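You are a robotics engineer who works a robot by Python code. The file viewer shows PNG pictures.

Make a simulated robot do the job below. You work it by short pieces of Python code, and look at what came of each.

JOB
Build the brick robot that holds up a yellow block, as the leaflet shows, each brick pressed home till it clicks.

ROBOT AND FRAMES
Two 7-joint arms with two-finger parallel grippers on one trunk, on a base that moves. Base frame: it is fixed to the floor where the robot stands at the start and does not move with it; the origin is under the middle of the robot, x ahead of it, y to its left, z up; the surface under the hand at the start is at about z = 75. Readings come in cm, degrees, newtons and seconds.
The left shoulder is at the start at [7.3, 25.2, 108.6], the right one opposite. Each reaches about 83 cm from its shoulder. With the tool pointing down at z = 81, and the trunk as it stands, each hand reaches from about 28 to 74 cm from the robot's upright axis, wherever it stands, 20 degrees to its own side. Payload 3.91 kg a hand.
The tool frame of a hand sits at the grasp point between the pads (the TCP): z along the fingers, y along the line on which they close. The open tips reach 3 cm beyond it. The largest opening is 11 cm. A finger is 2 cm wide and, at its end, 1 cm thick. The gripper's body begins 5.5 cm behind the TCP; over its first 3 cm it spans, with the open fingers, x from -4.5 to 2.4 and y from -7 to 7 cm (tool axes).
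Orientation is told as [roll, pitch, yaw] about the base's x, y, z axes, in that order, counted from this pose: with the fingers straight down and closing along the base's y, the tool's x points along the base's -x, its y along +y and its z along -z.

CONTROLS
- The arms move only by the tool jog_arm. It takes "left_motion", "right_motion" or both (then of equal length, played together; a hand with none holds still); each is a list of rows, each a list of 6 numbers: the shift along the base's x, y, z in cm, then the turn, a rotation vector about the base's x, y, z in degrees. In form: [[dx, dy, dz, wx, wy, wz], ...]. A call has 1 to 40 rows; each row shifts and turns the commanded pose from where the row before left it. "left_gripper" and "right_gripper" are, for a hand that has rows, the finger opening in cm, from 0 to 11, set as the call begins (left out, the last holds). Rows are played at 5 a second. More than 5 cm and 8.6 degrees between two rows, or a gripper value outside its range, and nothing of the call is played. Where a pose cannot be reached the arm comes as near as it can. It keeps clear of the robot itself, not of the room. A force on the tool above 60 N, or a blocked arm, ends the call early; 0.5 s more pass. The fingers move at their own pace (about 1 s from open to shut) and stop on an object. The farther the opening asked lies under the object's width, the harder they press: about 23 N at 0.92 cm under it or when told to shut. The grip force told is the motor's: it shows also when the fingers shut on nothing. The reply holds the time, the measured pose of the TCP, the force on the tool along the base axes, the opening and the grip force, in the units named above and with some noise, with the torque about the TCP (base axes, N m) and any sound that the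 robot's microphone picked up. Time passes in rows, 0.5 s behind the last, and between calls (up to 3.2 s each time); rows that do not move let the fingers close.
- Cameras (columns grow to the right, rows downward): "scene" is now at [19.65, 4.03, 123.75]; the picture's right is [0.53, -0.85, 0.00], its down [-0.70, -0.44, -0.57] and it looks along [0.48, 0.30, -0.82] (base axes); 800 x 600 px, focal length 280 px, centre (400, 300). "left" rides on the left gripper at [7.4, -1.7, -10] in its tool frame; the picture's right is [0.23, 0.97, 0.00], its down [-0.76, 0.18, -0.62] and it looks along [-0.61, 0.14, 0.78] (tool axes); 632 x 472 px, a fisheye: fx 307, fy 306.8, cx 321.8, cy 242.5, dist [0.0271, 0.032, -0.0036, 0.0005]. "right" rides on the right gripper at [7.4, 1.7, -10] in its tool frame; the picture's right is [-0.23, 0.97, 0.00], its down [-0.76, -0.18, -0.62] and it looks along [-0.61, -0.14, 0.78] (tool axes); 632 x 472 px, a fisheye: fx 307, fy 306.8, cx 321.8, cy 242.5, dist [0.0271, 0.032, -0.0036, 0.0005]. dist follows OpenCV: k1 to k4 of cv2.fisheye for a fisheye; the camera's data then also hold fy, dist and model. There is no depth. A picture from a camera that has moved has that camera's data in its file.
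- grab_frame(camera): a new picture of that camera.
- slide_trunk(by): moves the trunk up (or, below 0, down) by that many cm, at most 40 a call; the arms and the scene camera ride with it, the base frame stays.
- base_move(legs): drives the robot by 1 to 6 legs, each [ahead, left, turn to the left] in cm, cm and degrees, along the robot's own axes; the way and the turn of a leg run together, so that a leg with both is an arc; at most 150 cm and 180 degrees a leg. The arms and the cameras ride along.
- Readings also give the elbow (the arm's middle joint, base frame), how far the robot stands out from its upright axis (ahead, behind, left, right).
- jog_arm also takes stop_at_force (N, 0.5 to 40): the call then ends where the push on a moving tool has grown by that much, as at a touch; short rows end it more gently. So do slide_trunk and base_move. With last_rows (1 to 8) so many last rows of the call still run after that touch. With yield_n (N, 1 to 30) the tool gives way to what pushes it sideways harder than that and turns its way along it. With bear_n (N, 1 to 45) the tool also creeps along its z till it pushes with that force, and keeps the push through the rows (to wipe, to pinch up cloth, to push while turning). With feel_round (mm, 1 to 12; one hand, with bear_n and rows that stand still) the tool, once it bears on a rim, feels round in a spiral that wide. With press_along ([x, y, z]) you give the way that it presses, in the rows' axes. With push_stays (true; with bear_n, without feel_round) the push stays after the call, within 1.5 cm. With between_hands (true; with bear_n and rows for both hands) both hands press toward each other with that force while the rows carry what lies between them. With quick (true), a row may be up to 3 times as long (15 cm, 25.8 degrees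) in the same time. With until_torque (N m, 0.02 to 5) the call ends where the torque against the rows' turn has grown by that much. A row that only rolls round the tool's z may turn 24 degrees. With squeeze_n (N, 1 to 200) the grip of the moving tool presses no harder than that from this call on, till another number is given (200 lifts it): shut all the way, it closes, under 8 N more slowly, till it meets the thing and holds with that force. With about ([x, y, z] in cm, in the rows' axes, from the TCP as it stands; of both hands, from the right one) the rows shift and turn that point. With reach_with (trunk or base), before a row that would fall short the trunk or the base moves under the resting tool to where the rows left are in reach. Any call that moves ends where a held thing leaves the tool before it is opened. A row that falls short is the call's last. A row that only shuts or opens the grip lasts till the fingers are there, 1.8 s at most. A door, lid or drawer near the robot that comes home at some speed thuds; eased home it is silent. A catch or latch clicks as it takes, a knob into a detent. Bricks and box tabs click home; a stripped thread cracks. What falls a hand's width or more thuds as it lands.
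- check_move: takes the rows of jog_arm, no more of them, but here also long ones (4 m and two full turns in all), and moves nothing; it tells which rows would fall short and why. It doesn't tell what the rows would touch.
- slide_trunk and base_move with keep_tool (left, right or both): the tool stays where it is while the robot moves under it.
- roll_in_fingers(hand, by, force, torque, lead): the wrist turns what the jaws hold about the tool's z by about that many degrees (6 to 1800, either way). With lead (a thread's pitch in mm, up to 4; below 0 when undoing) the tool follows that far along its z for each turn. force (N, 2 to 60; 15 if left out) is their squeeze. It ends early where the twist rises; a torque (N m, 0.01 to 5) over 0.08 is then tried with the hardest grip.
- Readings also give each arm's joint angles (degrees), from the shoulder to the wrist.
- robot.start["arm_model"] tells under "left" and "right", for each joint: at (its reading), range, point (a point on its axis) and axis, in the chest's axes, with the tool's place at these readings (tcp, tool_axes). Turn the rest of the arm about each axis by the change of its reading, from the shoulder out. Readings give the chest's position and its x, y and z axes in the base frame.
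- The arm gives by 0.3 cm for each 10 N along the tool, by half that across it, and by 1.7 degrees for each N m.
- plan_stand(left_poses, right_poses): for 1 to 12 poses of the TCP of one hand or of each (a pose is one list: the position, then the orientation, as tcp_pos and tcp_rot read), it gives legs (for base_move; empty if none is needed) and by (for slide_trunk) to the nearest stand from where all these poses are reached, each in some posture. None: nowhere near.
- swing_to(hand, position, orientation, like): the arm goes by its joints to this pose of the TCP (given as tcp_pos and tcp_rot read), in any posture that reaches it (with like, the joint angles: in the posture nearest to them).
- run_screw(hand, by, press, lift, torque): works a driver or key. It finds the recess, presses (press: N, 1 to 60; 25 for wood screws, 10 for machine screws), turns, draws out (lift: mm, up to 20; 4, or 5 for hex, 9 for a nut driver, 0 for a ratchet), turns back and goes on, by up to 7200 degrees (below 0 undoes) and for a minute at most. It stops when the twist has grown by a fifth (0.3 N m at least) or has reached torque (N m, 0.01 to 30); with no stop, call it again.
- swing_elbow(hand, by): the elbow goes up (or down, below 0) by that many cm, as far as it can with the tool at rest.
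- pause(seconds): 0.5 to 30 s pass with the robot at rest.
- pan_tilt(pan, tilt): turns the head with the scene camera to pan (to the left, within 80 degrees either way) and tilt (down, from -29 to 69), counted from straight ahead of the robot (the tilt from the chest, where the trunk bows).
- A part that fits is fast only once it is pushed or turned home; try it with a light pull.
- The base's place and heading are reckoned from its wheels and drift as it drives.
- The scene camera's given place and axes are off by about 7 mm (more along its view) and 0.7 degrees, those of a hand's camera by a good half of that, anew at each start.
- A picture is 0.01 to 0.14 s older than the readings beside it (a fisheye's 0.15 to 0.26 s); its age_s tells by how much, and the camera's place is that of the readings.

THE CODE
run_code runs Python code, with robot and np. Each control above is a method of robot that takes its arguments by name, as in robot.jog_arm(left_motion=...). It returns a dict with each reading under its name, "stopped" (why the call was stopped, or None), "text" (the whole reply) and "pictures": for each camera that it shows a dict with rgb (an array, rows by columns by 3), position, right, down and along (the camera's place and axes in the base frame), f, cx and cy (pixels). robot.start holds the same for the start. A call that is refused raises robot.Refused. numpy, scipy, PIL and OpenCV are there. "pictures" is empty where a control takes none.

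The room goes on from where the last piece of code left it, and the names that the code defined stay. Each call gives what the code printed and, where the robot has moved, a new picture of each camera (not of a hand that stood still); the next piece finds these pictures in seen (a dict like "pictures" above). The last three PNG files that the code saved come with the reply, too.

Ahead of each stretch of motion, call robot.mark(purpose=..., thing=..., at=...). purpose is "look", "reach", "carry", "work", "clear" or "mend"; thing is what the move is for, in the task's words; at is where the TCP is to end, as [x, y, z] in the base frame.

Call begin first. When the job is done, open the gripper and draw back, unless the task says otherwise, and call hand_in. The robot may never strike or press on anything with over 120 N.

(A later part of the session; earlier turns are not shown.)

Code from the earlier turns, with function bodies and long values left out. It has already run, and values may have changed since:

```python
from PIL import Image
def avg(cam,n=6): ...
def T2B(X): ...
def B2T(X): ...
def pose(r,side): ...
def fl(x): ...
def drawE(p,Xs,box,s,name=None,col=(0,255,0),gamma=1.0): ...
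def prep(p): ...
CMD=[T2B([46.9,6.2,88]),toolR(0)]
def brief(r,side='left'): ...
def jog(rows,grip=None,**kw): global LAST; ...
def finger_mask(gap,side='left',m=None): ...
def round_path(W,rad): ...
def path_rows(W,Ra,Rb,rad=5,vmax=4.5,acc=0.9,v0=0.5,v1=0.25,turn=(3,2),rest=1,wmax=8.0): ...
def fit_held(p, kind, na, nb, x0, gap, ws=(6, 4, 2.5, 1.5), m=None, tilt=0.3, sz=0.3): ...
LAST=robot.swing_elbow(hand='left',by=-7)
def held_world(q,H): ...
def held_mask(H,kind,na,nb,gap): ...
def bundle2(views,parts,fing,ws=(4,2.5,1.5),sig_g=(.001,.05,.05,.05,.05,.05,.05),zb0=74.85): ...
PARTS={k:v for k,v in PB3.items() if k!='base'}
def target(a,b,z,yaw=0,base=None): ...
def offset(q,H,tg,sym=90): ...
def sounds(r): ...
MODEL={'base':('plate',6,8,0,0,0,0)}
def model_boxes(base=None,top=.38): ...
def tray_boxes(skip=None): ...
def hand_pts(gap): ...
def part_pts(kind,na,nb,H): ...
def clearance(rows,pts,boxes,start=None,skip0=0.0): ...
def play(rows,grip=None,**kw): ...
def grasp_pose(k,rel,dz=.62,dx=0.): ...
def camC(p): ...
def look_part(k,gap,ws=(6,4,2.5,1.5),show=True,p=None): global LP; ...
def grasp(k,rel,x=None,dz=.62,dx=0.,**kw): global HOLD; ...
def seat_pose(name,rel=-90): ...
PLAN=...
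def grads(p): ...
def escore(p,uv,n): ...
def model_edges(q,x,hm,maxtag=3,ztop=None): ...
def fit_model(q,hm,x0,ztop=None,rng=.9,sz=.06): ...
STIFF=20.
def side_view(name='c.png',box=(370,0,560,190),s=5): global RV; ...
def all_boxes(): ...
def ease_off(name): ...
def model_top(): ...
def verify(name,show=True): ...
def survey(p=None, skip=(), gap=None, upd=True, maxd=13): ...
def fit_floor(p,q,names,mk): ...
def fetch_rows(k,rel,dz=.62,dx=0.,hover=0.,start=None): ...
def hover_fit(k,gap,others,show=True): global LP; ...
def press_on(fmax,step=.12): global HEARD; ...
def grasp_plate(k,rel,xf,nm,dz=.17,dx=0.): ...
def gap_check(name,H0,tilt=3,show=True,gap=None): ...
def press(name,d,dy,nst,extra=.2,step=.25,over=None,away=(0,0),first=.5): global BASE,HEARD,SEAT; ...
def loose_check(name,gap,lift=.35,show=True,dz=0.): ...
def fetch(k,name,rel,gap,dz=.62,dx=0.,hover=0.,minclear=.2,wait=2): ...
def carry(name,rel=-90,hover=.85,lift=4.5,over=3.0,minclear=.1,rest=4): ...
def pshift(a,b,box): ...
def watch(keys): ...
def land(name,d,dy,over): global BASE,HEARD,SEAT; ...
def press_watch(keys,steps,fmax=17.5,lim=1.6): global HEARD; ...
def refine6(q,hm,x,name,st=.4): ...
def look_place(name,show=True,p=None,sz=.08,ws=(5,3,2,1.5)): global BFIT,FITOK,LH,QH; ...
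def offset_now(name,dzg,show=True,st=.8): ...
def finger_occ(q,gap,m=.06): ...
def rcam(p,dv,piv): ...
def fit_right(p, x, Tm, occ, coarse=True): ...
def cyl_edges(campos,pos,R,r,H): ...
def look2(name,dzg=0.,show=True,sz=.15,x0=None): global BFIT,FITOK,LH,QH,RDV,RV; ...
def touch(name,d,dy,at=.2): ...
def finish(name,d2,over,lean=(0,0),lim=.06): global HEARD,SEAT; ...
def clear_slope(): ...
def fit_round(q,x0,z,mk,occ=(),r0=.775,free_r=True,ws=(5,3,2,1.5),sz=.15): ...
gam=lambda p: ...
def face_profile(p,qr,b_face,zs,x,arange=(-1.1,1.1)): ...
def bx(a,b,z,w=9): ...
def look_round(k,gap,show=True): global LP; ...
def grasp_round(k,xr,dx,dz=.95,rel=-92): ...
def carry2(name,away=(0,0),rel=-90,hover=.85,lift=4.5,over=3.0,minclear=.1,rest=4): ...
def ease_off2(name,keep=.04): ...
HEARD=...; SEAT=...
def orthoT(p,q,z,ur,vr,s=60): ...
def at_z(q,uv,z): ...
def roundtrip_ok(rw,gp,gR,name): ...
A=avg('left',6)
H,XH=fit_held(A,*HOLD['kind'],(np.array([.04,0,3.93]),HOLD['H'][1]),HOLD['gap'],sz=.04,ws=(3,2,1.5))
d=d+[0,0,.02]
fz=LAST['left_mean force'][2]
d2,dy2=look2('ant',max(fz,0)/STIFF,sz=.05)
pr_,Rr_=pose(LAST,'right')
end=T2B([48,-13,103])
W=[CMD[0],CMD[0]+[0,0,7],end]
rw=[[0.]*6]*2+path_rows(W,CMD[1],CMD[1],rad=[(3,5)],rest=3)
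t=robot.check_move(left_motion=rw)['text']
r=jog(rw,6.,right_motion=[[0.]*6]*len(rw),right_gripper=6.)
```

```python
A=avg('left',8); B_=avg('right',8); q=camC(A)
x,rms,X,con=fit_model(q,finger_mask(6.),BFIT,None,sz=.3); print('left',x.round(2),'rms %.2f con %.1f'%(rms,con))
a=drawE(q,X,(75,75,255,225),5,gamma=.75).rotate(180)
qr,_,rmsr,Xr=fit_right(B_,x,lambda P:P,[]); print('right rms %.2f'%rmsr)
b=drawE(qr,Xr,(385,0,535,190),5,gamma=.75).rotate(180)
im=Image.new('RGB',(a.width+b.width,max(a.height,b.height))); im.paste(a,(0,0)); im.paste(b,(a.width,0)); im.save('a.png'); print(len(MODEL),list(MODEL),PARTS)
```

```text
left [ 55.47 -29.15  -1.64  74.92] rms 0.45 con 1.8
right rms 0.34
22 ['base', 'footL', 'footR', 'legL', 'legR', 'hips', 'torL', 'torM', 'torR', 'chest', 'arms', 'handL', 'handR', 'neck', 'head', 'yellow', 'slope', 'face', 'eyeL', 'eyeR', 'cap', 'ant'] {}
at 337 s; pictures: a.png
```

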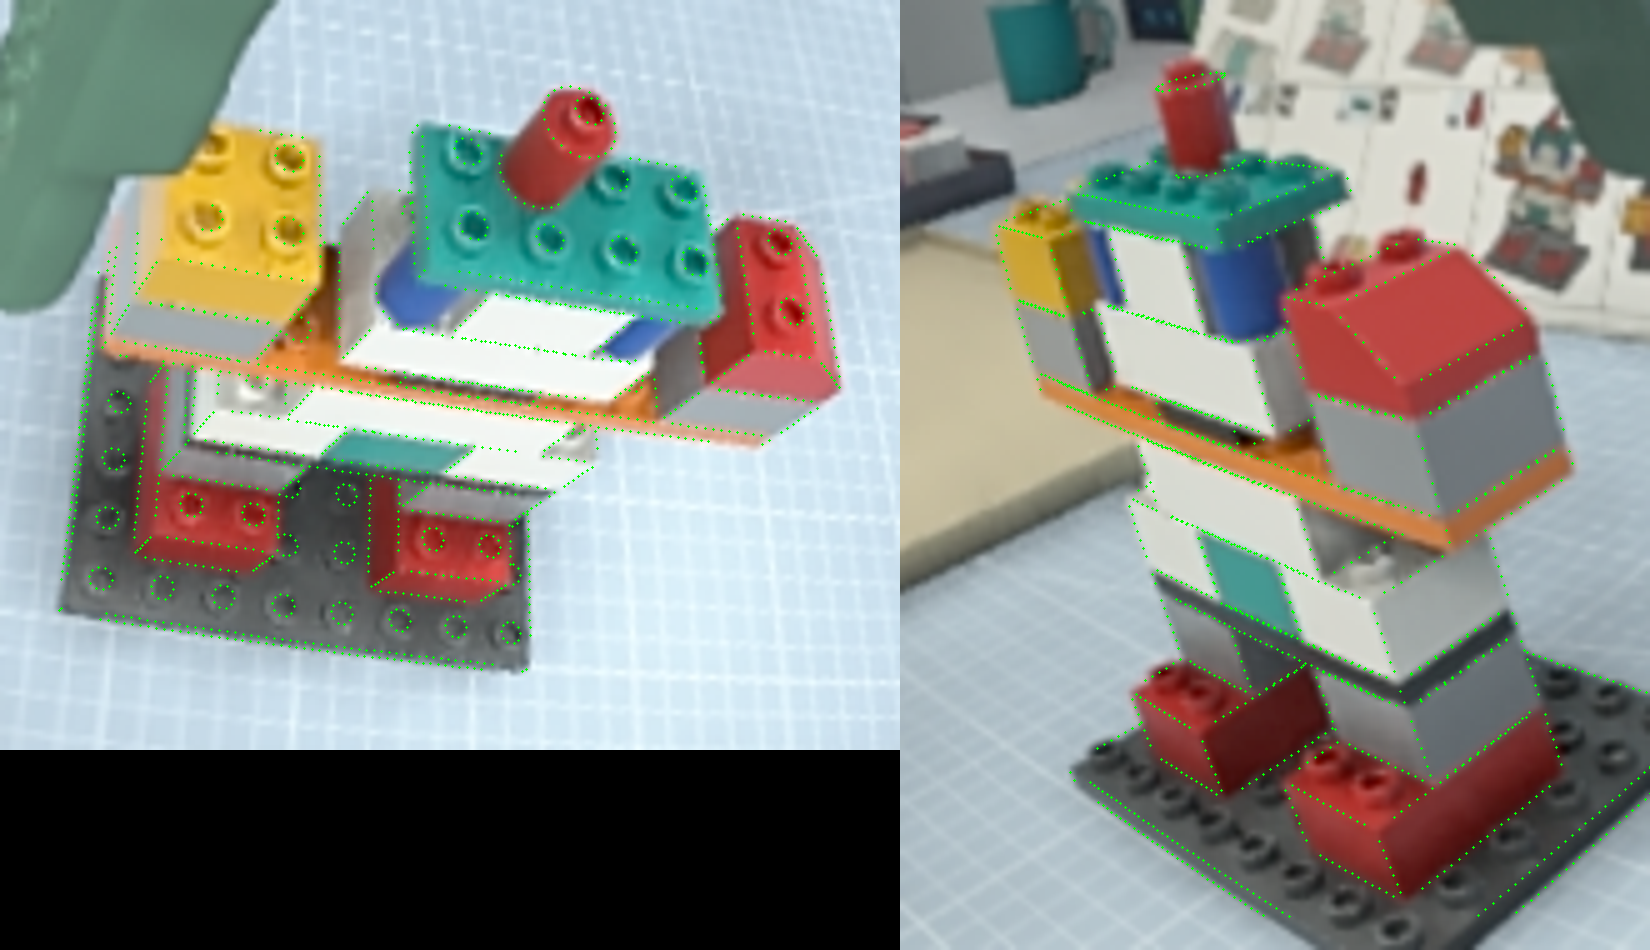

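Request:
hand_in()

```text
Handed in.
```

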